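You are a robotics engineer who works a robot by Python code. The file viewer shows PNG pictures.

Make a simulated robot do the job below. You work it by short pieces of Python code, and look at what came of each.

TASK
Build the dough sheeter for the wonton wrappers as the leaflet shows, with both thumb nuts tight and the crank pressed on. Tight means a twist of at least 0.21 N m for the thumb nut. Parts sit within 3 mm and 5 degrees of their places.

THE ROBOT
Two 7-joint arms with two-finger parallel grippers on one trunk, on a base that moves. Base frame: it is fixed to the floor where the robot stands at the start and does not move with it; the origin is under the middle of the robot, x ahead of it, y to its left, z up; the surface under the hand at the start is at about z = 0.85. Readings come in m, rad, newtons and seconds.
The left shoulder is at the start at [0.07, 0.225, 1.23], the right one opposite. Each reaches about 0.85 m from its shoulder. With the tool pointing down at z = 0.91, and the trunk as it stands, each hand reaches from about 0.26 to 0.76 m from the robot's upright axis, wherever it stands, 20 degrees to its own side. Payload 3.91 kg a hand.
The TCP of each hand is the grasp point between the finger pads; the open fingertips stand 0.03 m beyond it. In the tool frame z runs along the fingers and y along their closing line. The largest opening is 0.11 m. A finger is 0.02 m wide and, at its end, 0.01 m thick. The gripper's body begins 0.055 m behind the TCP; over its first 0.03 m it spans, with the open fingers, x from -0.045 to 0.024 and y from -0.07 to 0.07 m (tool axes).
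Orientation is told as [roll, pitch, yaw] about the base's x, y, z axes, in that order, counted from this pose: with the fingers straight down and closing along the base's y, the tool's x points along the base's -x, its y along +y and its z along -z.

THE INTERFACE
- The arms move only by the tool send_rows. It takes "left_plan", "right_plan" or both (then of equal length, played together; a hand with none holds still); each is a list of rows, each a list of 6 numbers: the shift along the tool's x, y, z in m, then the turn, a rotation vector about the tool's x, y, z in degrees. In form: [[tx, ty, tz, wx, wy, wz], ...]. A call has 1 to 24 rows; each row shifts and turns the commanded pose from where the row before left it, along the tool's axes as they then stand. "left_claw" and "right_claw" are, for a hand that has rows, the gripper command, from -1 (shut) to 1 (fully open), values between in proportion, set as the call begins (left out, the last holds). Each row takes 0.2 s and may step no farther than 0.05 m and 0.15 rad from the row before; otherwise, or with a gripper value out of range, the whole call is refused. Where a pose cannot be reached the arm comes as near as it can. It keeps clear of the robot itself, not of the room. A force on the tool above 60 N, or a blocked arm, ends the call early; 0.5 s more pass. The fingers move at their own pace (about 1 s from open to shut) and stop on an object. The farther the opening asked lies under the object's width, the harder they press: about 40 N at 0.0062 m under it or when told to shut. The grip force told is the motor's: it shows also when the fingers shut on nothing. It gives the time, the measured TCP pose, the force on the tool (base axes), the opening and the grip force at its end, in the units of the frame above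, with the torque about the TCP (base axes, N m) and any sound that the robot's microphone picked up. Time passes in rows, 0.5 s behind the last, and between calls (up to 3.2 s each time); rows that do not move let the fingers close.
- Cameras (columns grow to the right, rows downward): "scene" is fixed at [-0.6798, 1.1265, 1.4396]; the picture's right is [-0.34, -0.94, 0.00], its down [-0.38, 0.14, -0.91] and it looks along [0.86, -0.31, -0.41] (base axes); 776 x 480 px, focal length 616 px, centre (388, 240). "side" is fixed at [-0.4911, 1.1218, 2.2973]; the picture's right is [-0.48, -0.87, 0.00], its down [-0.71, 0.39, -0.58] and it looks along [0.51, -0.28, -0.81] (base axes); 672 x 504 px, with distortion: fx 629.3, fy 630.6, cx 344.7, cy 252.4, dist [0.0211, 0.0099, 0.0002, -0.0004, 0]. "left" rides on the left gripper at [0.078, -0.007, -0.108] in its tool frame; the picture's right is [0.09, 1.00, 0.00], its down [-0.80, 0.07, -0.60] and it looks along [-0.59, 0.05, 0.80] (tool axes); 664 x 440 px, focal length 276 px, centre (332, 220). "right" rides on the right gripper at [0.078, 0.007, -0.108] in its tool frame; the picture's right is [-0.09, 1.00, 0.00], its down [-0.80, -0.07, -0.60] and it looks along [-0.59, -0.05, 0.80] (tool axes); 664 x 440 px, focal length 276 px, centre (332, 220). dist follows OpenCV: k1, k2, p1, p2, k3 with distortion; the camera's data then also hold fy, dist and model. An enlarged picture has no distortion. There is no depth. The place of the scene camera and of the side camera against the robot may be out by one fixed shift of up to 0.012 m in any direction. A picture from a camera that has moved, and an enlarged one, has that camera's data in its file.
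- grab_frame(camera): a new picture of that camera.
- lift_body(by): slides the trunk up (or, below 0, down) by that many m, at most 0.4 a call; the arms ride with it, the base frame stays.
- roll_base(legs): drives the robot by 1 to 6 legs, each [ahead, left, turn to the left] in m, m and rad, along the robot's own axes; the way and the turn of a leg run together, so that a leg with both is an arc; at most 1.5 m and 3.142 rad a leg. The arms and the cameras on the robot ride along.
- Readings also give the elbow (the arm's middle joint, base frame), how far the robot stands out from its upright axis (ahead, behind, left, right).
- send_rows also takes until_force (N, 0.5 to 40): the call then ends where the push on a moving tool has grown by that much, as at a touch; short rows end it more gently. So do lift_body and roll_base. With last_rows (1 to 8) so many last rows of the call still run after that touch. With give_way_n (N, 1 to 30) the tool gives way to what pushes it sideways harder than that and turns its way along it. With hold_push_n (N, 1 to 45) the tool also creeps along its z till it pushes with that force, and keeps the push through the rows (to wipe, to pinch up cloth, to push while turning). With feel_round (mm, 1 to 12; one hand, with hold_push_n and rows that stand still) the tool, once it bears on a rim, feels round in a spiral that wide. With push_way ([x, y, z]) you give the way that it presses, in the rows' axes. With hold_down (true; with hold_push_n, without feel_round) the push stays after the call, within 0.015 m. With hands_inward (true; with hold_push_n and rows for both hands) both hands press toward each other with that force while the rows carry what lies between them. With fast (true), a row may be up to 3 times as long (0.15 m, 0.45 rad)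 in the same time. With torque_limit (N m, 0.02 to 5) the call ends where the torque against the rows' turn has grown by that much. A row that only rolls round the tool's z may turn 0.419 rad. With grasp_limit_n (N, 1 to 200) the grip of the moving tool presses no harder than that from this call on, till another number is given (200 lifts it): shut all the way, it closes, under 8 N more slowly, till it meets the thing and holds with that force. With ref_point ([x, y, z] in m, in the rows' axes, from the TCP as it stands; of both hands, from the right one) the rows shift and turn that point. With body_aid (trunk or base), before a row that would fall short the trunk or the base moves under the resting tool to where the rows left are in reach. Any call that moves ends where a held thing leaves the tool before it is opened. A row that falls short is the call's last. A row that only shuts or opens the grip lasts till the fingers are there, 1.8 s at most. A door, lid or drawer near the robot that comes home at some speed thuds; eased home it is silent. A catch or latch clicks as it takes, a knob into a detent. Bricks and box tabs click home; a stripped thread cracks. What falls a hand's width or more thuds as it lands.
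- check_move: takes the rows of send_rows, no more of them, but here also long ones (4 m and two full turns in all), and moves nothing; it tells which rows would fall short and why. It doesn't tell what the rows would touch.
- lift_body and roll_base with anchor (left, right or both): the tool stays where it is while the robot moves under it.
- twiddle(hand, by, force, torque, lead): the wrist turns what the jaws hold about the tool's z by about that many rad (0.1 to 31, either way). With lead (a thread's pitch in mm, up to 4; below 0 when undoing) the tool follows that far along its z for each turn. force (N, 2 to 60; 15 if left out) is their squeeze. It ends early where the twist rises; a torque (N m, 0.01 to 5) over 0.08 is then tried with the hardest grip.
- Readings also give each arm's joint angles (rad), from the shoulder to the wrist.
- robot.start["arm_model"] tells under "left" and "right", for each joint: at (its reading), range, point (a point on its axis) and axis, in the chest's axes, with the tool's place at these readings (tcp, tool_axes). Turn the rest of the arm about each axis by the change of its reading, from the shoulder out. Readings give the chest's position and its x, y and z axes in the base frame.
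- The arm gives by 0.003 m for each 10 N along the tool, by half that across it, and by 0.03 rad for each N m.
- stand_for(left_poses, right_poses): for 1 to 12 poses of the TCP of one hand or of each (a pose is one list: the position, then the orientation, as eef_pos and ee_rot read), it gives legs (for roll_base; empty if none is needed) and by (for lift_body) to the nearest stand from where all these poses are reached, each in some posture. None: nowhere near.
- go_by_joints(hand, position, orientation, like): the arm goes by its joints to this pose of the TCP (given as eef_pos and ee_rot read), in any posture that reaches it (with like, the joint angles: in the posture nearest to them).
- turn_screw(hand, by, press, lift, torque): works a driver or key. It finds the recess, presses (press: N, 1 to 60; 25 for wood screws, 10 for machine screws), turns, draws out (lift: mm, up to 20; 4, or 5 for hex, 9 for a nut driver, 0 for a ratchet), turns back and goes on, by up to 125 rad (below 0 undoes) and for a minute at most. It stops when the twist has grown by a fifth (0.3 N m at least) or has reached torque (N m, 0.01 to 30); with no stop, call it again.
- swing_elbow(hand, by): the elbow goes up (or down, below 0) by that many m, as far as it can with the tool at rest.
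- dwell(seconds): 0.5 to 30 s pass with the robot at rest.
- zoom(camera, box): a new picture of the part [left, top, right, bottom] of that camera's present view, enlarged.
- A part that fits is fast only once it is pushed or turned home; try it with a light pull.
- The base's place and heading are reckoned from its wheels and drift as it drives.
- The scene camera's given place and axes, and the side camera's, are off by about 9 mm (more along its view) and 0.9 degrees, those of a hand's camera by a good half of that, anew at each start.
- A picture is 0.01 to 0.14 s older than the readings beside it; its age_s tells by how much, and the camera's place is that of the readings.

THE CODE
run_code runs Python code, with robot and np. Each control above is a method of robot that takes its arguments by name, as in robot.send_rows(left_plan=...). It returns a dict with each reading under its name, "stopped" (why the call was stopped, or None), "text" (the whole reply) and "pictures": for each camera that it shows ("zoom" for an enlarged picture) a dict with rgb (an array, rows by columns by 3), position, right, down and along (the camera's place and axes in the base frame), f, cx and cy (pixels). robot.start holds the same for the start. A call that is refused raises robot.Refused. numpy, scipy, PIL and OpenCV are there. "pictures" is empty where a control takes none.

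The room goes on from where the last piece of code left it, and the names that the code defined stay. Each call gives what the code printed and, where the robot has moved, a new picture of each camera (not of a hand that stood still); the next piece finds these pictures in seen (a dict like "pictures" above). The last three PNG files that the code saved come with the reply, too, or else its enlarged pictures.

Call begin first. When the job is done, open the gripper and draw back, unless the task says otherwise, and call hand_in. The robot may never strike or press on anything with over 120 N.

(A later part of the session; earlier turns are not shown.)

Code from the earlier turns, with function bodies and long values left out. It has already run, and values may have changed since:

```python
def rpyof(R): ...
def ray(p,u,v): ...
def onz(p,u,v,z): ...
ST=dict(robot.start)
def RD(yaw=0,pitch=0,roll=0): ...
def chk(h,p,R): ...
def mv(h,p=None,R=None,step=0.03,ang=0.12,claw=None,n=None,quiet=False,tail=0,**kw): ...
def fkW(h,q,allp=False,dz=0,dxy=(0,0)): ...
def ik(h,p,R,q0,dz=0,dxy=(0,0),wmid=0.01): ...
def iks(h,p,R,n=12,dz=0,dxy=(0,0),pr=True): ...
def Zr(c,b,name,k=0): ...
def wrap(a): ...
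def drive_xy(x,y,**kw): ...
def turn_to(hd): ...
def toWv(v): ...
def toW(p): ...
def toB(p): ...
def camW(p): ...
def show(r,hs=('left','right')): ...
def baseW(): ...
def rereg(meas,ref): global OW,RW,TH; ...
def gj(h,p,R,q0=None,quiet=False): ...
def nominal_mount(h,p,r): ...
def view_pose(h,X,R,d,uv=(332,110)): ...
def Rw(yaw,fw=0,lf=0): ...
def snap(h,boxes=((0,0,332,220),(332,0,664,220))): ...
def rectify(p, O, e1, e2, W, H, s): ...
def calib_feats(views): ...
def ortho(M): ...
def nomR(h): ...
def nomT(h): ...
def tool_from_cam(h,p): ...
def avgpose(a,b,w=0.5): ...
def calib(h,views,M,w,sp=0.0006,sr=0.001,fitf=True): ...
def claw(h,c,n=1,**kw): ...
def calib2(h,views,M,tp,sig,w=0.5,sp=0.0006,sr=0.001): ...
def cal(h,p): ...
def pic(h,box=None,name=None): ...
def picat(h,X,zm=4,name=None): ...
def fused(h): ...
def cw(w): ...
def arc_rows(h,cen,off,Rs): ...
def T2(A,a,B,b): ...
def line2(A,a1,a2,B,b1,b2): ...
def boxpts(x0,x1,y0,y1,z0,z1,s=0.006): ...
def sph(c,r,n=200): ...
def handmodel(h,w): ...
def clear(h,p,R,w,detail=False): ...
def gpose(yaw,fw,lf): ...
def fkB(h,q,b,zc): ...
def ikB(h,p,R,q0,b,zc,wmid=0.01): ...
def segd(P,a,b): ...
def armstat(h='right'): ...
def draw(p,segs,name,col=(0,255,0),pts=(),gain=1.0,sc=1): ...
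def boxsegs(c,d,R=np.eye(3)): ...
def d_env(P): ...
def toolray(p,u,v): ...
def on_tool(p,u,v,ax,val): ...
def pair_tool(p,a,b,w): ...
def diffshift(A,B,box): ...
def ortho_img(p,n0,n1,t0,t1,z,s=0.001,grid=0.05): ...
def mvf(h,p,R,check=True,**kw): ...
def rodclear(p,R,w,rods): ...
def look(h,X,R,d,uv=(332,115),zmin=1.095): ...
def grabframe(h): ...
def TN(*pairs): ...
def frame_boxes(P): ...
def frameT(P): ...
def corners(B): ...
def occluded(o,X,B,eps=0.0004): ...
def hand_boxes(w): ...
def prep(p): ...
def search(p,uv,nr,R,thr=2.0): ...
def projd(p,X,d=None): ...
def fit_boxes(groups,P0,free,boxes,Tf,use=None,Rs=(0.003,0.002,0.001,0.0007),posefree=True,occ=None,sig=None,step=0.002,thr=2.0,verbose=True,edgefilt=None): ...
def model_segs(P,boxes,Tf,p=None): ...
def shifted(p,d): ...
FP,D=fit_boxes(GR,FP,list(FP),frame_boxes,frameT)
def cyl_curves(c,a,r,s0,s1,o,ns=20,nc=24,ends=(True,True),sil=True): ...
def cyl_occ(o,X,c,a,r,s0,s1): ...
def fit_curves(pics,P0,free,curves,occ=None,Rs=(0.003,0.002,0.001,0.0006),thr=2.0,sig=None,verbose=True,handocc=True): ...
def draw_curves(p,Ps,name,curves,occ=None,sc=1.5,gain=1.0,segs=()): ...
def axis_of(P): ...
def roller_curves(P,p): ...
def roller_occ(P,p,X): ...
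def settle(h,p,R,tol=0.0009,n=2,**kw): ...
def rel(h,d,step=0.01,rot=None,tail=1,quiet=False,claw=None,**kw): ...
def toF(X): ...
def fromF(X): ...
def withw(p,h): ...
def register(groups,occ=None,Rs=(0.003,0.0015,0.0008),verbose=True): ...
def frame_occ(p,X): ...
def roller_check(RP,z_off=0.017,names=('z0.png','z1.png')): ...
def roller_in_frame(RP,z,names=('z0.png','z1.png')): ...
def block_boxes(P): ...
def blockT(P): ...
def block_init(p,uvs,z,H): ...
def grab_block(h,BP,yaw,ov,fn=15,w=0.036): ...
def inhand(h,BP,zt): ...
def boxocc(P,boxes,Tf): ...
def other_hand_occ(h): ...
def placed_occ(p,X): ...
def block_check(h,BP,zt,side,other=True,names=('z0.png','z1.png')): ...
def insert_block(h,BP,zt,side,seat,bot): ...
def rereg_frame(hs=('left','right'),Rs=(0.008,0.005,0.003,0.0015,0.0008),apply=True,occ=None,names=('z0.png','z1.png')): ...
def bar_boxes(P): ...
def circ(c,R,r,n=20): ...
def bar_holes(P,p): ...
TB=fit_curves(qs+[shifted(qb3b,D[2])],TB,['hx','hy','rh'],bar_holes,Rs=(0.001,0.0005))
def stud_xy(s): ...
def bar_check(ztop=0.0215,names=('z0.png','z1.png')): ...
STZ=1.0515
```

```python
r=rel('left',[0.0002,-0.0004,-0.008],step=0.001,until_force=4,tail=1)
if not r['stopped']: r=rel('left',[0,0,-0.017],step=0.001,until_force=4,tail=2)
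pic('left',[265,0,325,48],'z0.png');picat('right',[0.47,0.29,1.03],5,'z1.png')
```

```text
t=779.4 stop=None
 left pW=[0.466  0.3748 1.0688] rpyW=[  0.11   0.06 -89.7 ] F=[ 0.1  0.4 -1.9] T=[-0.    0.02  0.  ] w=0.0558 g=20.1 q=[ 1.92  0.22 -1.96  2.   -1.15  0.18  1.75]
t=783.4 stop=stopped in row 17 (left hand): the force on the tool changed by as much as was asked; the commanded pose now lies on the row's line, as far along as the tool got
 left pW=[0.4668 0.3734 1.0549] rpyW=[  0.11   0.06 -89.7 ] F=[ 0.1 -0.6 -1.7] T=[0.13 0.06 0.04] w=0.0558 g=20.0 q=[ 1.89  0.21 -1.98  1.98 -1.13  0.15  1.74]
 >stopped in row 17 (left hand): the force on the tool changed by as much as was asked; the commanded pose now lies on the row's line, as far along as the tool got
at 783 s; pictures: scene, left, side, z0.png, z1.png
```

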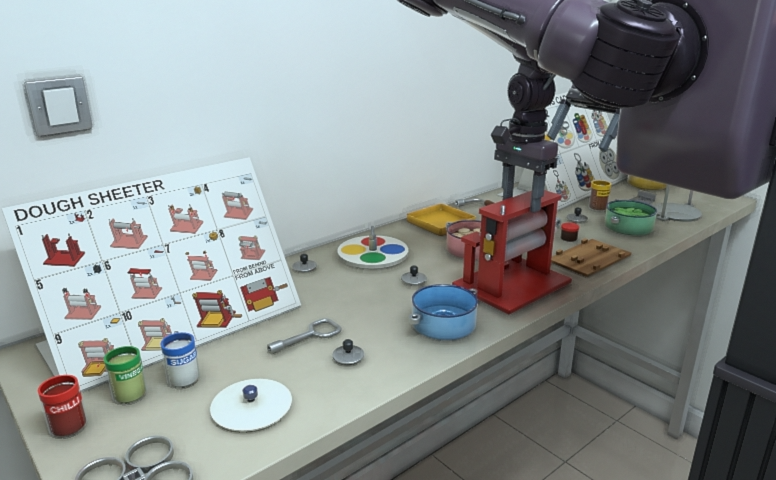

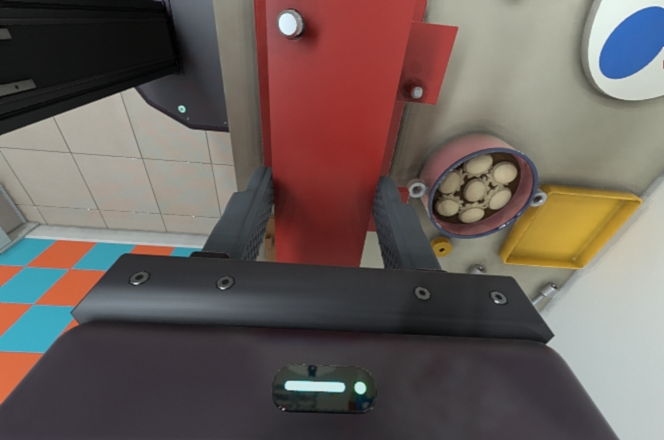

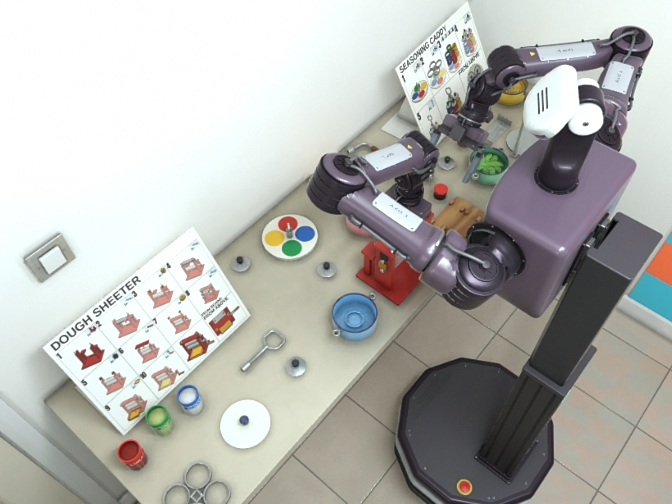

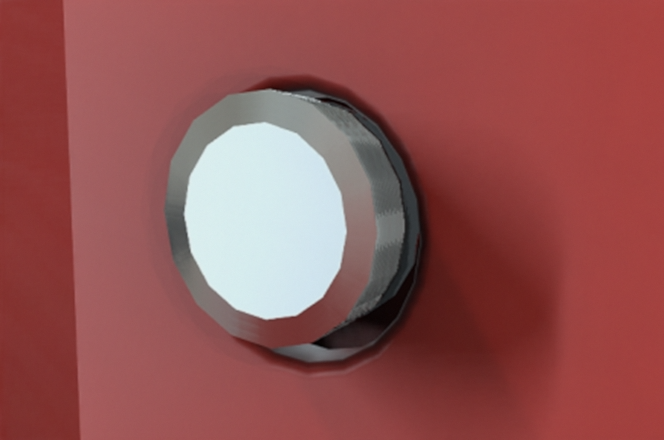

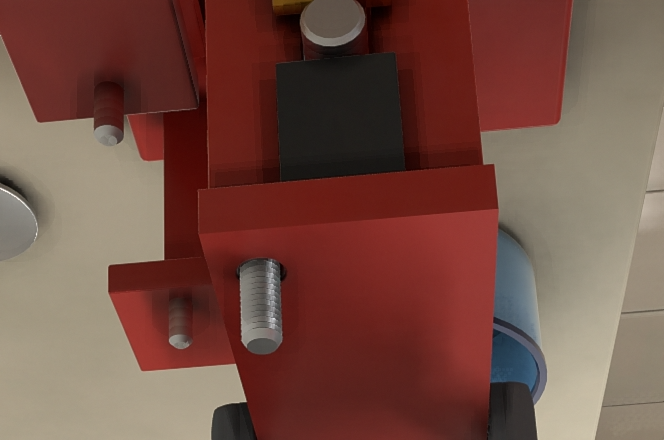

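```python
r=rel('left',[0,0,-0.0006],step=0.001,tail=1)
r=claw('left',cw(0.07),5);show(r,('left',))
r=rel('left',[0,0,0.07],step=0.012,tail=0,quiet=True)
mvf('left',[0.465,0.50,1.15],Rw(-90,0,-20),quiet=True,tail=0,claw=1)
print(look('left',[0.465,0.45,1.03],Rw(-90,0,-45),0.30,(332,130),zmin=1.0))
picat('left',[0.465,0.45,1.02],4,'z0.png');picat('right',[0.465,0.30,1.02],4,'z1.png')
gR=[withw(picat('right',[0.465,0.30,1.02],4),'right'),withw(picat('right',[0.465,0.30,0.98],2),'right')]
gL=[withw(picat('left',[0.465,0.45,1.02],4),'left'),withw(picat('left',[0.465,0.45,0.98],2),'left')]
mvf('right',[0.58,0.17,1.03],RD(90),tail=2,claw=cw(0.045))
qn1=withw(picat('right',[0.615,0.197,0.86],4,'a.png'),'right')
```

```text
t=783.8 stop=None
 left pW=[0.4668 0.3734 1.0549] rpyW=[  0.11   0.06 -89.7 ] F=[-0.6 -0.3 -1.8] T=[ 0.02  0.05 -0.01] w=0.0558 g=20.7 q=[ 1.89  0.21 -1.98  1.98 -1.13  0.15  1.74]
t=785.4 stop=None
 left pW=[0.4657 0.3724 1.0538] rpyW=[  0.     0.11 -89.75] F=[-0.2  0.3  0.9] T=[-0.    0.02 -0.01] w=0.0697 g=0.1 q=[ 1.89  0.21 -1.98  1.98 -1.13  0.15  1.74]
True
t=794.0 stop=None
 right pW=[0.5797 0.1725 1.0267] rpyW=[ 0.11 -0.   90.21] F=[0.1 0.5 0.1] T=[-0.02  0.02  0.01] w=0.0739 g=0.2 q=[ 1.88  0.67 -2.18  1.78 -1.12  0.15  1.07]
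  fused [0.5791 0.1722 1.0271] err mm [-0.9  2.2 -2.9] deg [-0.    0.13  0.22]
at 794 s; pictures: scene, right, left, side, z0.png, z1.png, a.png
```

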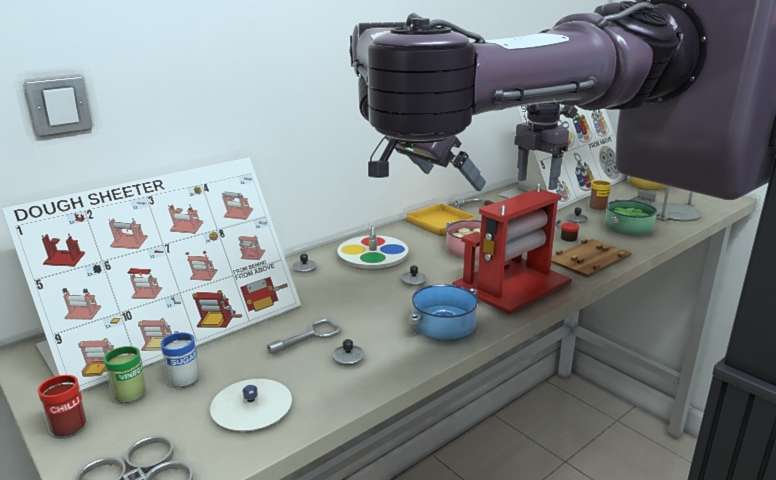

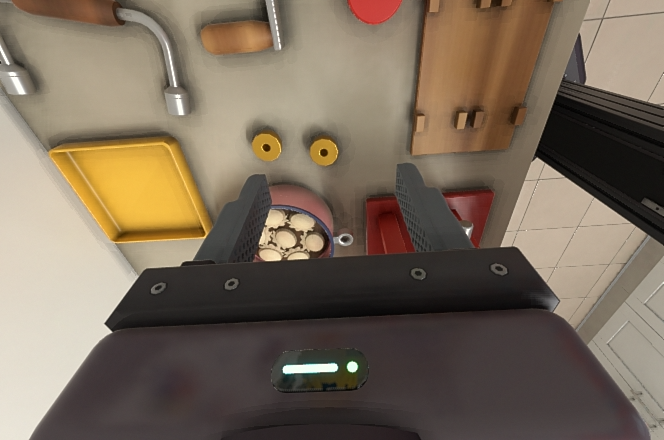

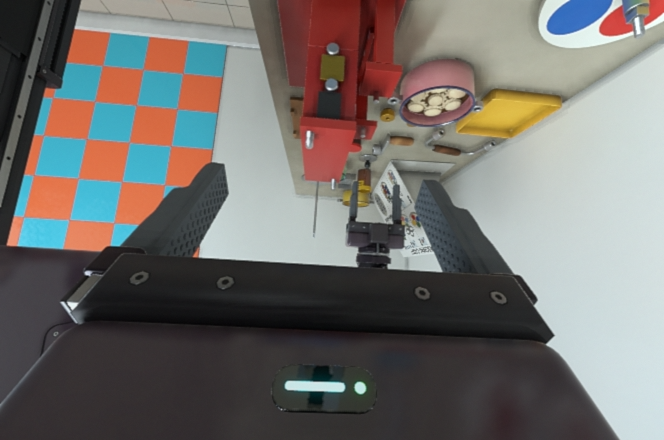

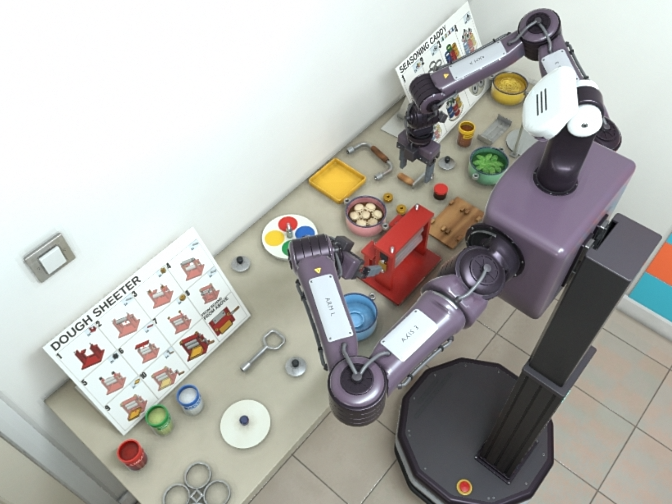

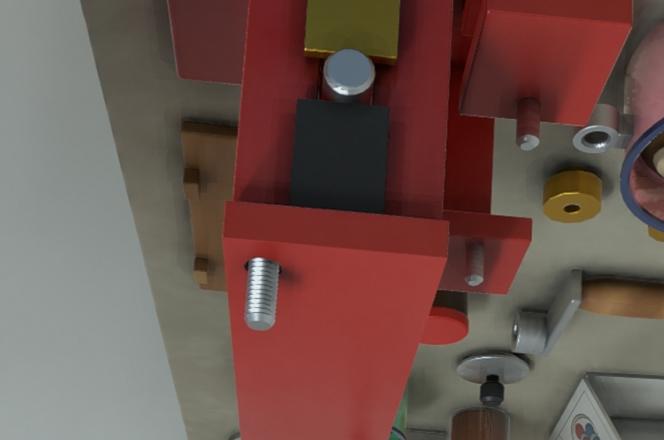

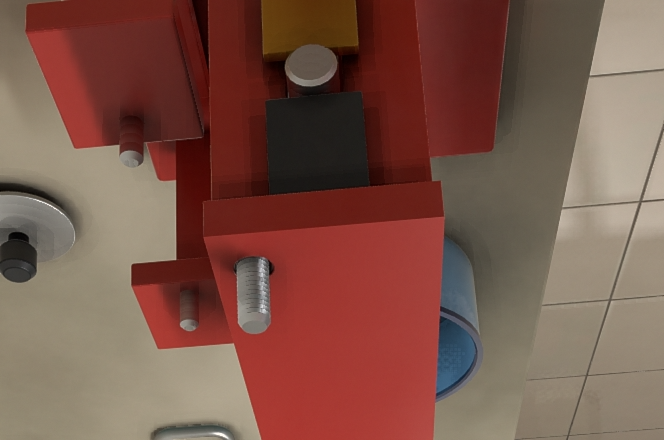

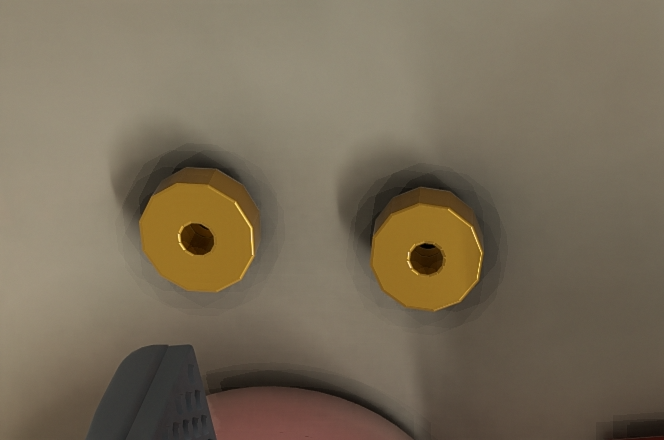

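```python
def nut_curves(P,p):
    t,R=blockT(P);o=R.T@(p['position']-t);X=[];T=[];V=[]
    for k in range(12):
        a=k*np.pi/6;nr=np.array([np.cos(a),np.sin(a),0]);tg=np.array([-np.sin(a),np.cos(a),0]);hw=P['ra']*np.tan(np.pi/12)
        for u in(-0.6,-0.2,0.2,0.6):
            x=nr*P['ra']+tg*u*hw;X+=[x,x-[0,0,P['H']]];T+=[tg,tg];V+=[True,(o-x)@nr>0.02]
    X=np.array(X);T=np.array(T);V=np.array(V)
    c,ct,cv=circ(np.zeros(3),np.eye(3),P['rh'],16)
    return t+np.vstack([X,c])@R.T,np.vstack([T,ct])@R.T,np.r_[V,cv]
def nut_init(p,uvc,uvv,z):
    c=onz(p,*uvc,z);v=onz(p,*uvv,z)-c
    return dict(n=c[0],t=c[1],z=z,yaw=(np.arctan2(v[1],v[0])+np.pi/12+np.pi/12)%(np.pi/6)-np.pi/12,ra=np.linalg.norm(v)*np.cos(np.pi/12),H=0.01,rh=0.0045,rx=0.,ry=0.)
N1=nut_init(qn1,(427,257),(483,252),0.864);N2=nut_init(qn1,(197,239),(252,224),0.864);print(N1,N2)
mvf('right',[0.60,0.19,0.94],RD(90),tail=2,quiet=True)
qn2=withw(picat('right',[0.615,0.197,0.86],3),'right')
mvf('right',[0.60,0.13,0.96],RD(90),tail=2,quiet=True)
qn3=withw(picat('right',[0.615,0.197,0.86],4),'right')
N1=fit_curves([qn1,qn2,qn3],N1,['n','t','z','yaw','ra','H','rh'],nut_curves,Rs=(0.0015,0.001,0.0005))
N2=fit_curves([qn1,qn2,qn3],N2,['n','t','z','yaw','ra','H','rh'],nut_curves,Rs=(0.0015,0.001,0.0005))
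for q,nm in zip((qn1,qn2,qn3),('z0.png','z1.png','z2.png')): draw_curves(q,[N1,N2],nm,nut_curves,sc=1.5)
```

```text
{'n': np.float64(0.5902664452123128), 't': np.float64(0.20746385981527596), 'z': 0.864, 'yaw': np.float64(-0.24887586141718393), 'ra': np.float64(0.014352516309888989), 'H': 0.01, 'rh': 0.0045, 'rx': 0.0, 'ry': 0.0} {'n': np.float64(0.6497989025701044), 't': np.float64(0.19767367641118097), 'z': 0.864, 'yaw': np.float64(-0.07563964421675279), 'ra': np.float64(0.014870593206945365), 'H': 0.01, 'rh': 0.0045, 'rx': 0.0, 'ry': 0.0}
{'n': 0.5903, 't': 0.2059, 'z': 0.8689, 'yaw': -0.2427, 'ra': 0.0144, 'H': 0.0124, 'rh': 0.0042} n 98 med err mm 0.05
{'n': 0.6495, 't': 0.1972, 'z': 0.8651, 'yaw': -0.1033, 'ra': 0.0146, 'H': 0.0122, 'rh': 0.0043} n 86 med err mm 0.05
at 800 s; pictures: scene, right, side, z0.png, z1.png, z2.png
```

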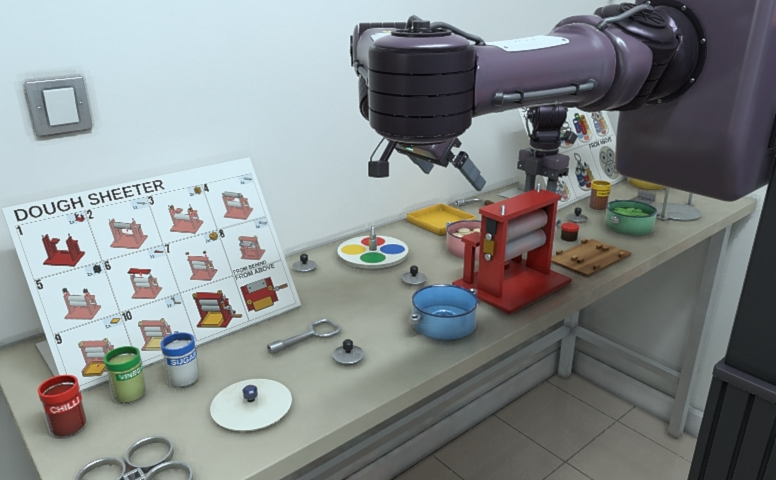

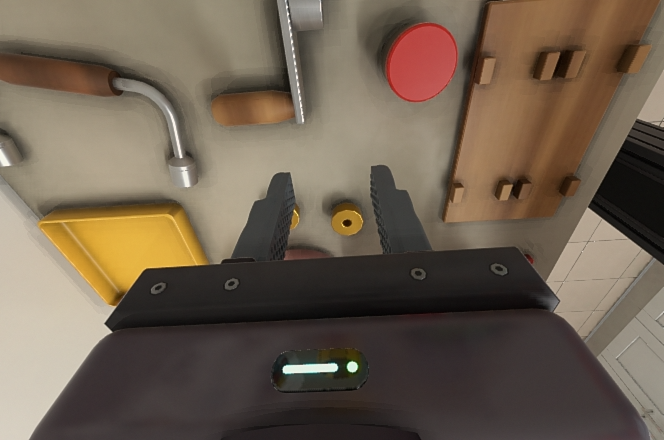

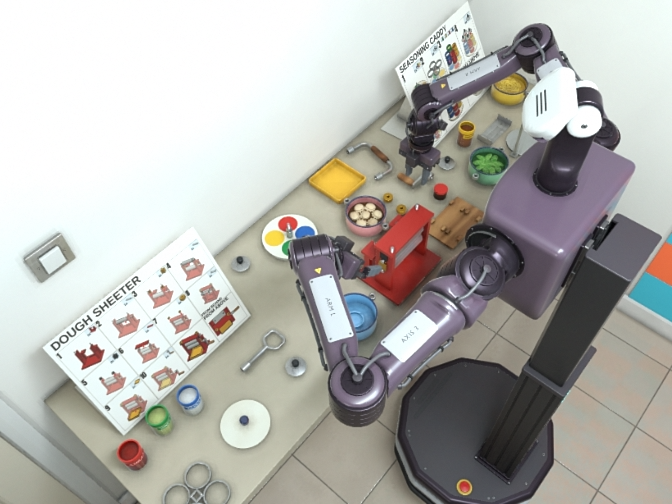

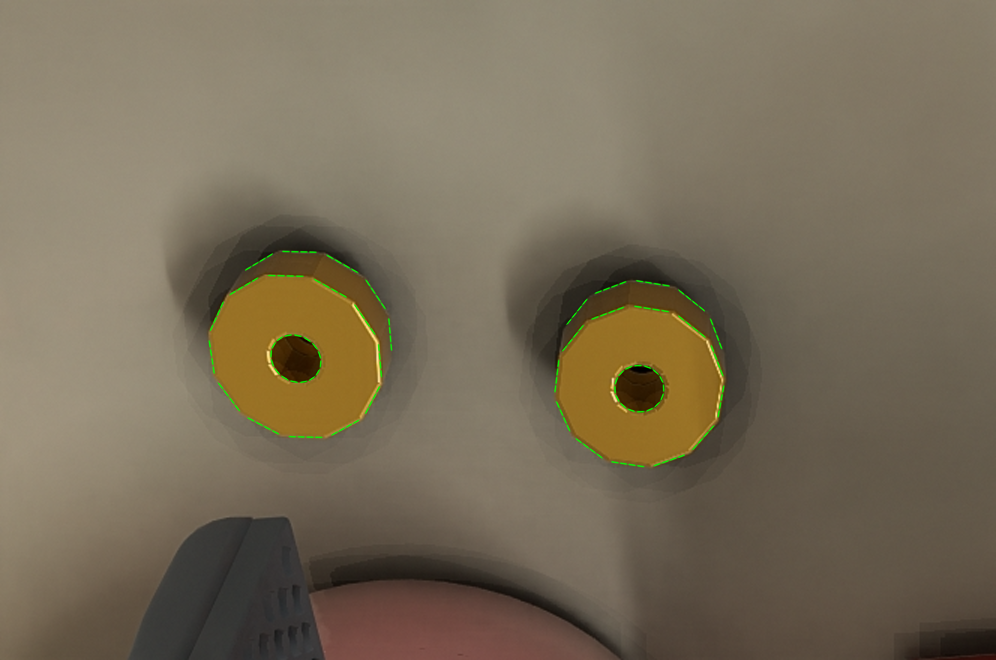

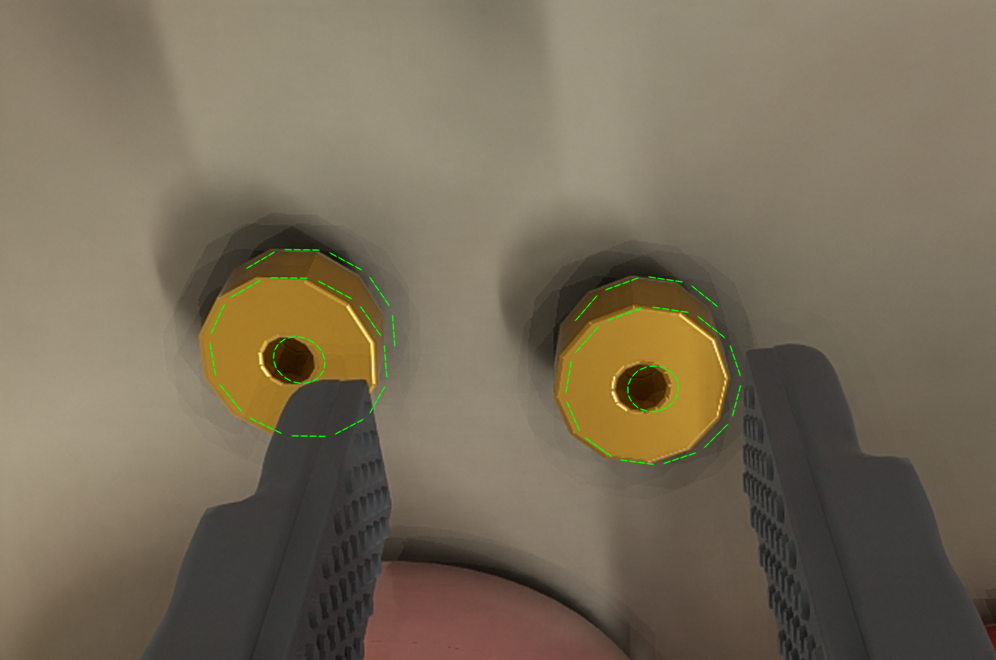

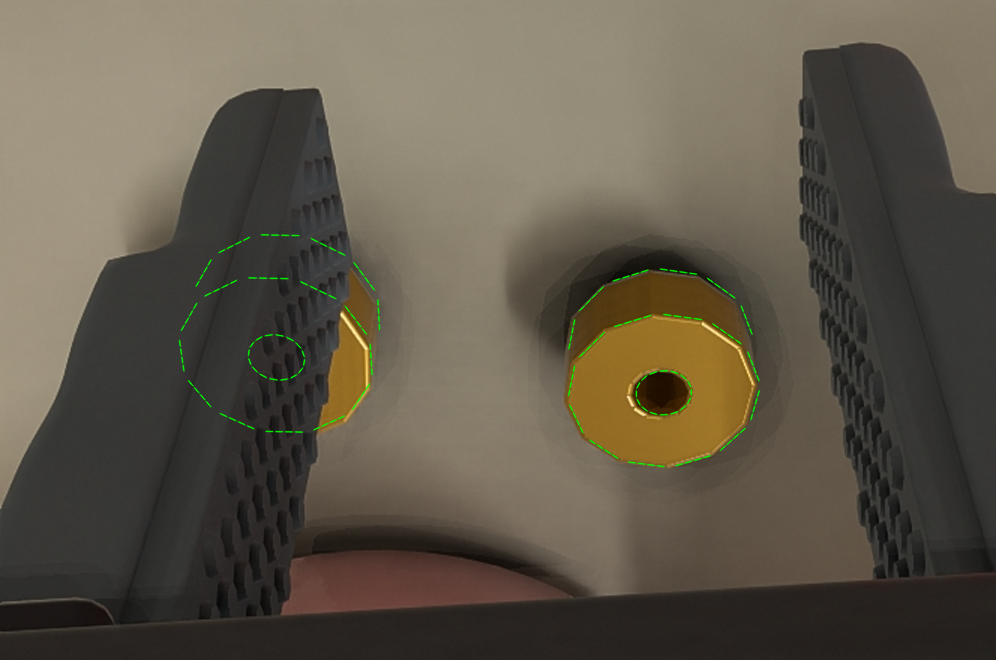

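```python
def grab_nut(N,yaw0,h='right',ztip=0.8525):
    yaw=yaw0+((np.degrees(N['yaw'])-yaw0+15)%30-15);print('yaw',yaw)
    p=np.array([N['n'],N['t'],ztip+0.03])
    mvf(h,p+[0,0,0.06],RD(yaw),quiet=True,tail=0,claw=cw(0.042))
    mvf(h,p+[0,0,0.022],RD(yaw),quiet=True,tail=4,step=0.02)
    q=withw(picat(h,[N['n'],N['t'],0.862],5),h)
    P=fit_curves([q],N,['n','t','yaw'],nut_curves,Rs=(0.002,0.001,0.0005));draw_curves(q,[P],'z0.png',nut_curves,sc=1.2)
    d=np.array([P['n'],P['t'],p[2]])-q['tp'];dy=(np.degrees(P['yaw']-rpyof(q['tR'])[2])+15)%30-15;print('move',d,dy)
    rel(h,[d[0],d[1],-0.008],rot=[0,0,dy],quiet=True,tail=0)
    r=rel(h,[0,0,d[2]+0.008],step=0.003,until_force=4,tail=3)
    q=withw(picat(h,[N['n'],N['t'],0.862],5),h)
    P=fit_curves([q],P,['n','t','z','yaw'],nut_curves,Rs=(0.002,0.001,0.0005));draw_curves(q,[P],'z1.png',nut_curves,sc=1.2)
    print('in tool',q['tR'].T@(np.array([P['n'],P['t'],P['z']])-q['tp']))
    return P
N1.update(z=0.867,t=0.2065,ra=0.0145,H=0.012);N2.update(z=0.867,t=0.1968,ra=0.0145,H=0.012)
P=grab_nut(N1,100)
```

```text
yaw 106.0969539176044
{'n': 0.5907, 't': 0.2078, 'yaw': -0.2382} n 59 med err mm 0.09
move [ 0.0006  0.0011 -0.0212] 0.2474973508883096
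t=808.2 stop=None
 right pW=[0.5906 0.2088 0.883 ] rpyW=[  0.     0.   106.08] F=[ 0.5 -0.3  0.7] T=[-0.03  0.03 -0.01] w=0.0414 g=0.1 q=[ 1.53  0.44 -2.23  1.45 -0.89  0.04  0.76]
{'n': 0.5907, 't': 0.2072, 'z': 0.8667, 'yaw': -0.2353} n 54 med err mm 0.09
in tool [0.0005 0.0002 0.0163]
at 808 s; pictures: scene, right, side, z0.png, z1.png
```

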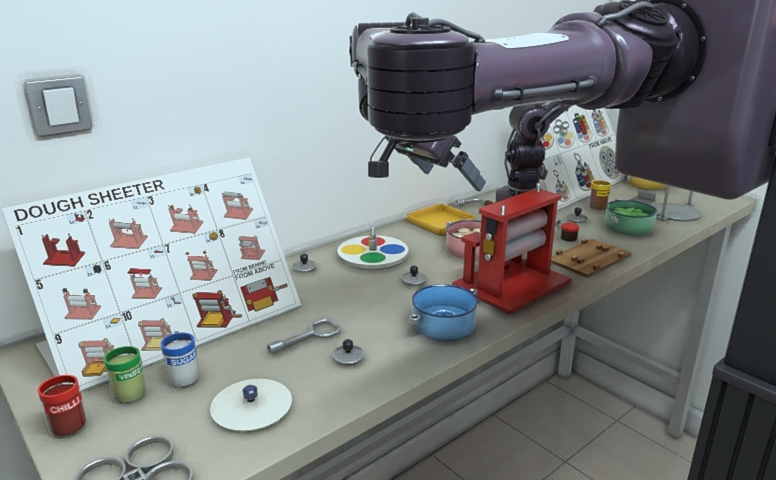

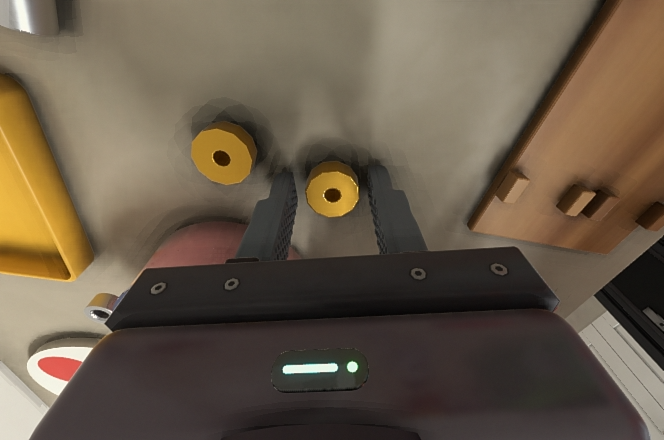

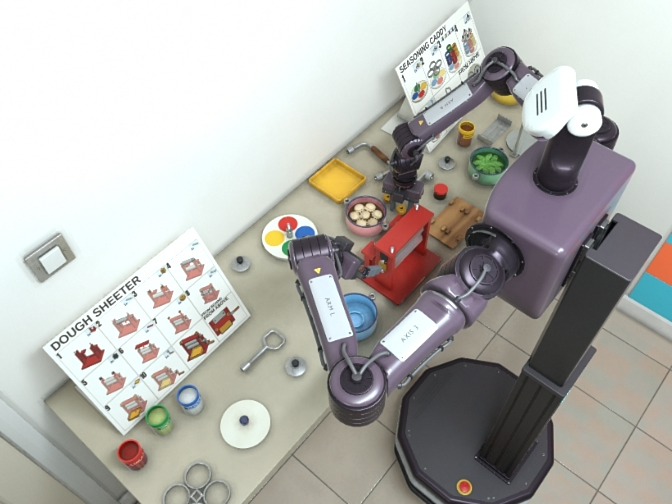

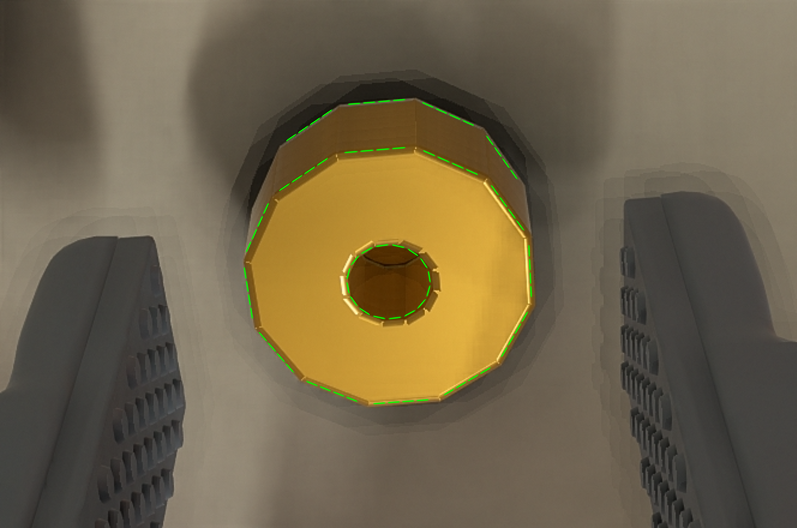

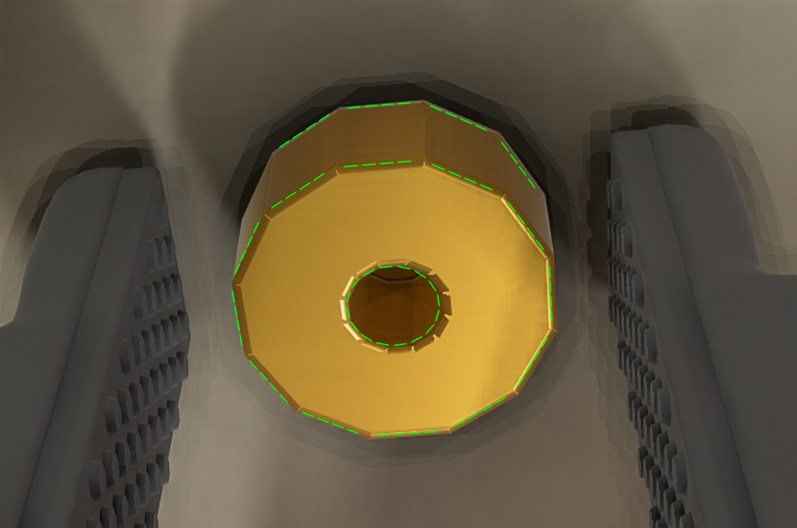

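```python
r=claw('right',-1,6,grasp_limit_n=15);show(r,('right',))
r=rel('right',[0,0,0.004],step=0.002,tail=5,quiet=True)
def nut_inhand(h='right',zt=0.0163,name=None):
    tp,tR=fused(h);c=tp+tR@[0,0,zt];P=dict(N1,n=c[0],t=c[1],z=c[2],yaw=rpyof(tR)[2],rx=0.,ry=0.)
    q=withw(picat(h,c,6),h)
    P=fit_curves([q],P,['n','t','z','yaw'],nut_curves,Rs=(0.0015,0.001,0.0005),verbose=False)
    v=q['tR'].T@(np.array([P['n'],P['t'],P['z']])-q['tp']);print('nut in tool',v)
    if name: draw_curves(q,[P],name,nut_curves,sc=1.2)
    return P,v
nut_inhand()
r=rel('right',[0,0,0.03],step=0.006,tail=3);nut_inhand()
r=rel('right',[0,-0.01,0.19],step=0.025,tail=0,quiet=True)
SR=stud_xy(-1)
mvf('right',[SR[0],SR[1],1.105],RD(180),step=0.025,tail=3)
print(look('left',[SR[0],SR[1],1.05],Rw(-90,0,-60),0.36,(332,130),zmin=1.09))
nut_inhand(name='z0.png')
picat('left',[SR[0],SR[1],1.065],6,'z1.png');show(ST,('left',))
```

```text
t=811.2 stop=None
 right pW=[0.5909 0.209  0.8835] rpyW=[ -0.06  -0.23 106.2 ] F=[-0.2  0.5  1.8] T=[ 0.   -0.04  0.02] w=0.029 g=11.9 q=[ 1.53  0.45 -2.23  1.45 -0.89  0.04  0.75]
nut in tool [0.0018 0.     0.015 ]
t=815.4 stop=None
 right pW=[0.5918 0.2095 0.9179] rpyW=[  0.17  -0.17 106.31] F=[-0.1 -0.6  0.2] T=[-0.03 -0.02  0.02] w=0.029 g=11.9 q=[ 1.6   0.48 -2.2   1.53 -0.96  0.05  0.77]
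nut in tool [ 0.0005 -0.      0.0172]
t=820.9 stop=None
 right pW=[0.4837 0.2967 1.1027] rpyW=[   0.11    0.34 -179.88] F=[-0.5  0.3 -1.1] T=[-0.05  0.    0.03] w=0.029 g=11.7 q=[ 2.07  0.44 -2.04  2.1  -1.14  0.26  0.04]
  fused [0.4834 0.2968 1.103 ] err mm [-0.9 -1.1 -2. ] deg [-0.11 -0.31  0.13]
True
nut in tool [ 0.0009 -0.0007  0.0163]
t=823.3 stop=None
 left pW=[0.4803 0.5174 1.1344] rpyW=[ -0.57 -59.99 -89.7 ] F=[-0.2  0.3 -0.4] T=[-0.03 -0.01 -0.03] w=0.1095 g=0.2 q=[ 1.8   1.45 -2.05  2.18 -0.57  0.64  0.92]
at 823 s; pictures: scene, right, left, side, z0.png, z1.png
```

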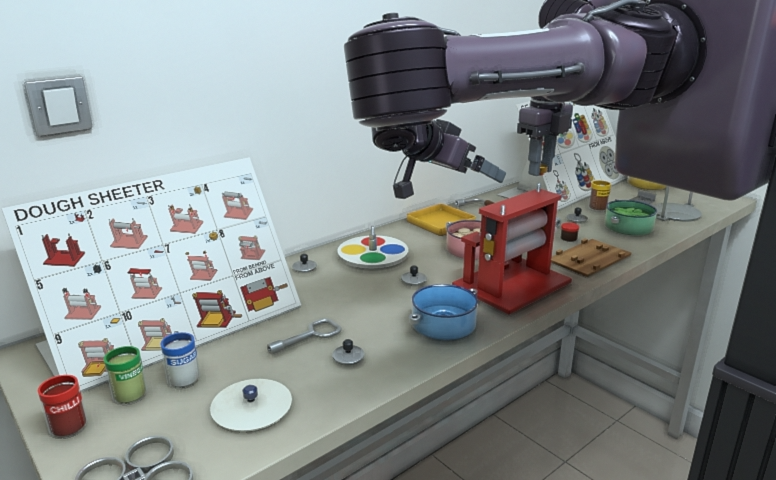

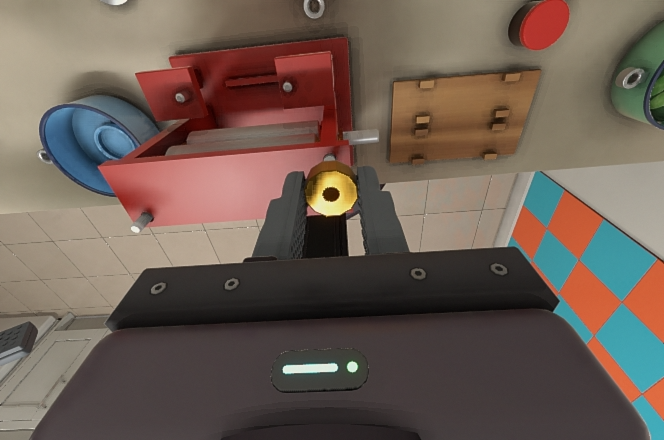

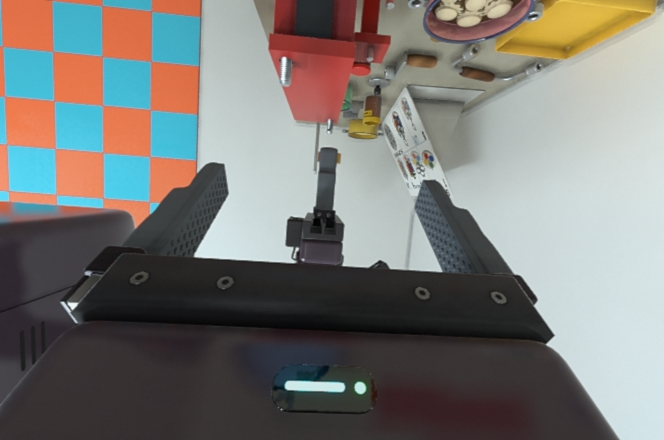

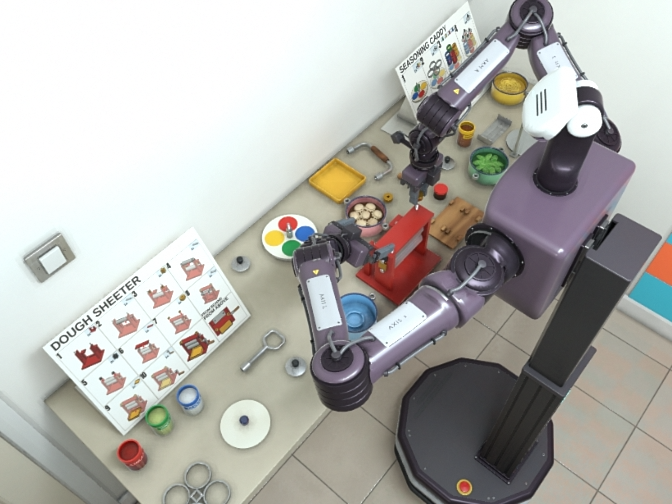

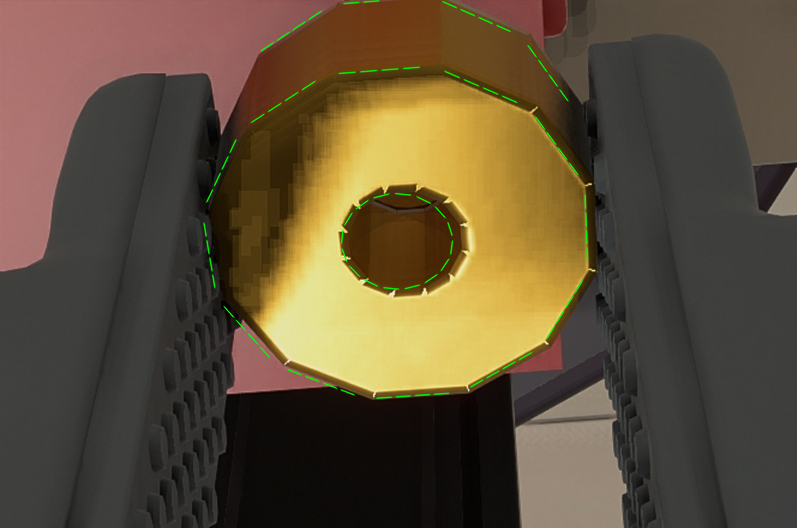

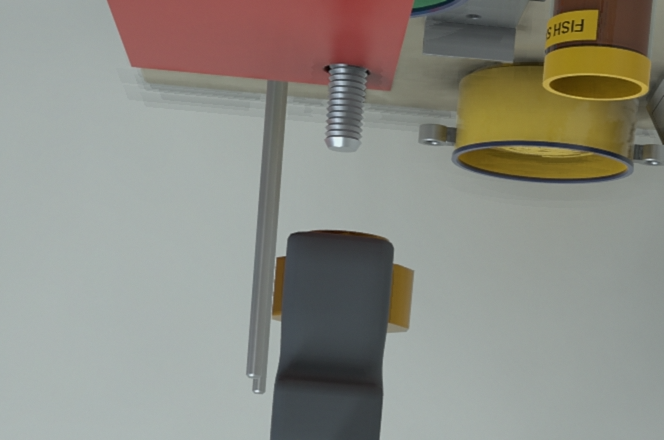

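```python
def nut_curves2(P,p):
    X,T,V=nut_curves(P,p);t,R=blockT(P);o=R.T@(p['position']-t)
    rv=P['ra']/np.cos(np.pi/12);A=np.arange(12)*np.pi/6+np.pi/12;N=np.c_[np.cos(A),np.sin(A),0*A]
    if 'sil' not in p: p['sil']=None
    oa=np.arctan2(o[1],o[0]);XX=[];
    for sg in(-1,1):
        k=np.argmax(sg*np.sin(A-oa)*rv/(np.hypot(o[0],o[1])-rv*np.cos(A-oa)))
        XX+=[N[k]*rv-[0,0,P['H']*u] for u in np.linspace(0.1,0.9,10)]
    XX=t+np.array(XX)@R.T
    b=cyl_curves(t,R[:,2],P['rb'],-P['Ht'],-P['H']-0.001,p['position'],4,24,(True,False))
    return np.vstack([X,XX,b[0]]),np.vstack([T,np.tile(R[:,2],(20,1)),b[1]]),np.r_[V,np.ones(20,bool),b[2]]
def stud_curves(P,p):
    c=np.array([P['n'],P['t'],P['z']]);a=np.array([0,0,1.])
    L=[cyl_curves(c,a,0.0039,-0.015,-0.002,p['position'],14,8,(False,False)),circ(c,np.eye(3),0.0028,16)]
    return [np.concatenate([l[i] for l in L]) for i in range(3)]
ql=withw(picat('left',[SR[0],SR[1],1.065],6),'left')
def on_t(p,uv,t):
    d=ray(p,*uv) if not isinstance(ray(p,*uv),tuple) else ray(p,*uv)[1]
    return p['position']+d*(t-p['position'][1])/d[1]
for nm,uv in dict(studtop=(344,145),studbase=(349,70),nutL=(274,288),nutR=(411,299),knurlbotR=(413,269),knurltopR=(409,327),bossbot=(340,237)).items(): print(nm,on_t(ql,uv,SR[1]))
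print(SR,fused('right')[0],ql['position'])
```

```text
studtop [0.4848 0.2979 1.0487]
studbase [0.4847 0.2979 1.0335]
nutL [0.4725 0.2979 1.0791]
nutR [0.5014 0.2979 1.0789]
knurlbotR [0.5013 0.2979 1.0727]
knurltopR [0.5015 0.2979 1.0847]
bossbot [0.4855 0.2979 1.0674]
[0.4843 0.2979] [0.4842 0.2961 1.1019] [0.4765 0.6528 1.1205]
at 823 s; pictures: 1450_zoom.png
```

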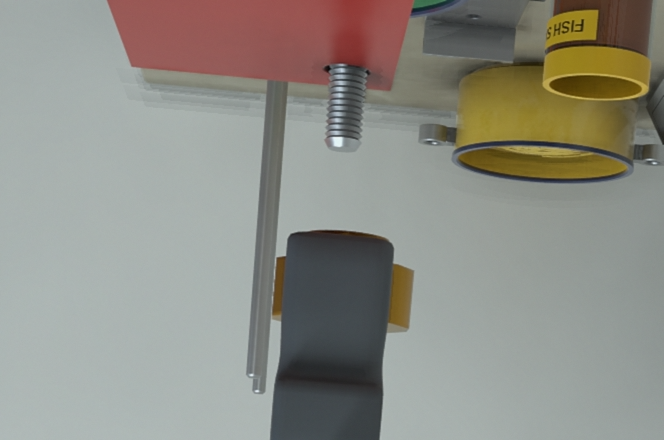

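```python
TBP=dict(TB,n=FP['n'],t=FP['t'],z=1.035,H=0.0098,yaw=FP['yaw']+np.pi/2)
gRr,gLr=register([gR,gL],occ=lambda p,X:placed_occ(p,X)|boxocc(TBP,bar_boxes,blockT)(p,X))
TBP,_=fit_boxes([gRr[:1],gLr[:1]],TBP,['n','t','z','yaw','H'],bar_boxes,blockT,Rs=(0.0015,0.001,0.0005),posefree=False,sig=dict(H=0.001))
baro=boxocc(TBP,bar_boxes,blockT)
SP={}
for s,g in((-1,gRr),(1,gLr)):
    S=dict(n=stud_xy(s)[0],t=stud_xy(s)[1],z=1.051)
    SP[s]=fit_curves([gRr[0],gLr[0]],S,['n','t','z'],stud_curves,Rs=(0.001,0.0005),sig=dict(t=0.0003))
    print(stud_xy(s))
for q,nm in zip((gRr[0],gLr[0]),('z0.png','z1.png')): draw_curves(q,list(SP.values()),nm,stud_curves,segs=model_segs(TBP,bar_boxes,blockT,q),sc=1.3)
qr=withw(picat('right',[SR[0],SR[1],1.04],6,'a.png'),'right')
```

```text
{} n 1585
[[-0.3 -0.3  0.4  0.4  2.3  0.5]
 [-1.4 -0.7  0.4 -0.9 -0.8  1.2]]
{'n': 0.4654, 't': 0.3734, 'z': 1.0352, 'yaw': 1.5758, 'H': 0.0099} n 281
{'n': 0.4842, 't': 0.2978, 'z': 1.0514} n 37 med err mm 0.1
[0.4843 0.2979]
{'n': 0.4472, 't': 0.4496, 'z': 1.0511} n 29 med err mm 0.03
[0.4472 0.4496]
at 823 s; pictures: z0.png, z1.png, a.png
```

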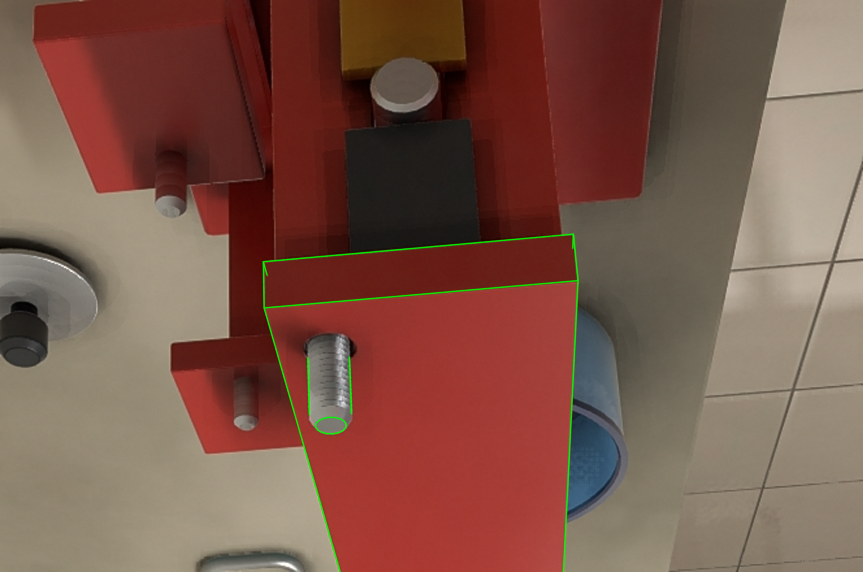

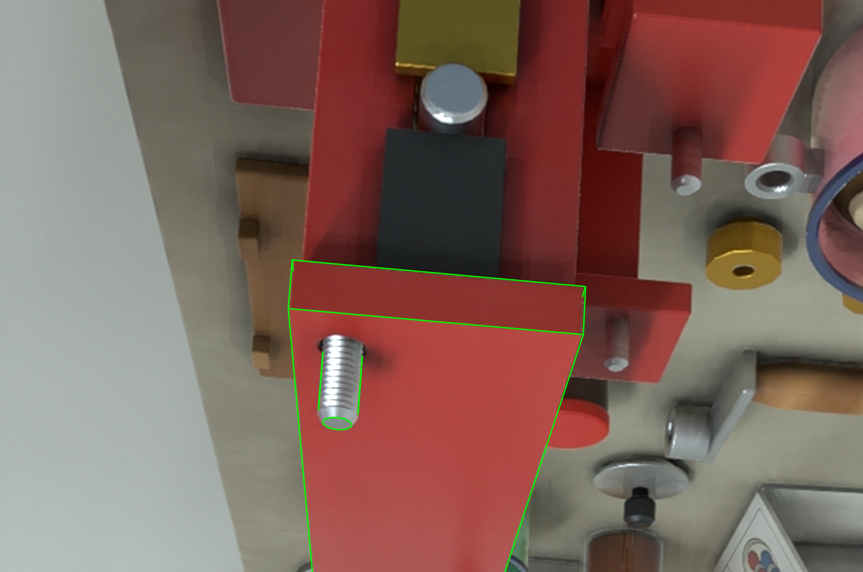

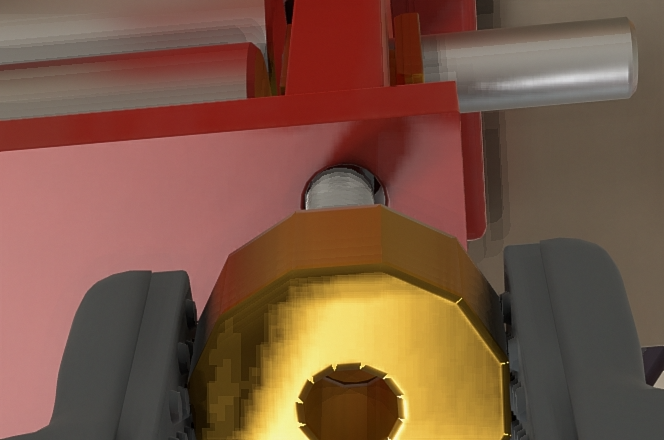

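```python
_bc=toF([TBP['n'],TBP['t'],TBP['z']]);print(_bc)
def frame2_boxes(P): return np.vstack([frame_boxes(P),[(_bc[0]-TBP['b'],_bc[0]+TBP['b'],_bc[1]-TBP['a'],_bc[1]+TBP['a'],1.0253-frameT(P)[0][2],1.0352-frameT(P)[0][2])]])
print(frameT(FP)[0],frame_boxes(FP)[:3])
def register2(groups,occ=None,Rs=(0.003,0.0015,0.0008),verbose=False):
    _,D=fit_boxes(groups,FP,[],frame2_boxes,frameT,Rs=Rs,occ=occ,verbose=verbose,step=0.0015)
    return [[shifted(p,D[i]) for p in g] for i,g in enumerate(groups)]
def nut_boxocc(P):
    return boxocc(P,lambda P:np.array([(-0.016,0.016,-0.016,0.016,-0.019,0.001)]),blockT)
def nut_check(s,vin=(0.0017,0,0.016),names=('z0.png','z1.png')):
    S=np.r_[stud_xy(s),1.0512];tp,tR=fused('right');c=tp+tR@vin
    P=dict(N1,n=c[0],t=c[1],z=c[2],yaw=rpyof(tR)[2],rx=0.,ry=0.,rb=0.011,Ht=0.018)
    no=nut_boxocc(P);oh=other_hand_occ('right')
    gr=[withw(picat('right',S-[0,0,0.0],4),'right'),withw(picat('right',S-[0,0,0.05],2),'right')]
    gr=register2([gr],occ=lambda p,X:no(p,X)|placed_occ(p,X))[0]
    cr=gr[0]['tp']+gr[0]['tR']@vin
    ql=withw(picat('left',S+[0,0,0.008],6),'left')
    oc=lambda P,p,X:oh(p,X)
    Sl=fit_curves([ql],dict(n=S[0],t=S[1],z=S[2]),['n','z'],stud_curves,occ=lambda Q,p,X:oh(p,X)|(X[:,2]>c[2]-0.021),Rs=(0.002,0.001,0.0005),sig=dict(z=0.002),verbose=False)
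    Pl=fit_curves([ql],dict(P,n=c[0]+Sl['n']-S[0],z=c[2]+Sl['z']-S[2]),['n','z'],nut_curves2,occ=oc,Rs=(0.002,0.001,0.0005),verbose=False)
    print('by right cam',cr-S-[0,0,0.018],'by left cam dn',round(Pl['n']-Sl['n'],4),'gap',round(Pl['z']-0.018-Sl['z'],4))
    if names:
        draw_curves(gr[0],[dict(P,n=cr[0],t=cr[1],z=cr[2])],names[0],nut_curves,segs=model_segs(FP,frame2_boxes,frameT,gr[0]),sc=1.3)
        X,T,V=stud_curves(Sl,ql)
        draw_curves(ql,[Pl],names[1],nut_curves2,occ=oc,segs=[(x-0.0004*u,x+0.0004*u) for x,u in zip(X,T)],sc=1.5)
    return np.array([Pl['n']-Sl['n'],cr[1]-S[1],Pl['z']-0.018-Sl['z']]),cr-S
r=rel('right',[-0.0021,0.0017,-0.0145],step=0.003,tail=3,until_force=3)
e,er=nut_check(-1)
```

```text
[-0.0003 -0.0003  1.0352]
[0.4657 0.3737 0.    ] [[-0.0693  0.0785 -0.0988  0.0988  0.849   0.8652]
 [-0.0267  0.0267 -0.0817 -0.0702  0.8652  0.9372]
 [-0.0267 -0.0072 -0.0817 -0.0702  0.9372  1.0252]]
t=825.1 stop=None
 right pW=[0.4839 0.299  1.0855] rpyW=[  0.23   0.06 179.95] F=[ 0.2  0.1 -0.5] T=[ 0.03  0.03 -0.03] w=0.029 g=12.3 q=[ 2.03  0.42 -2.05  2.09 -1.13  0.22  0.05]
by right cam [0.0003 0.0013 0.0001] by left cam dn 0.0003 gap 0.0008
at 825 s; pictures: scene, right, side, z0.png, z1.png
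```

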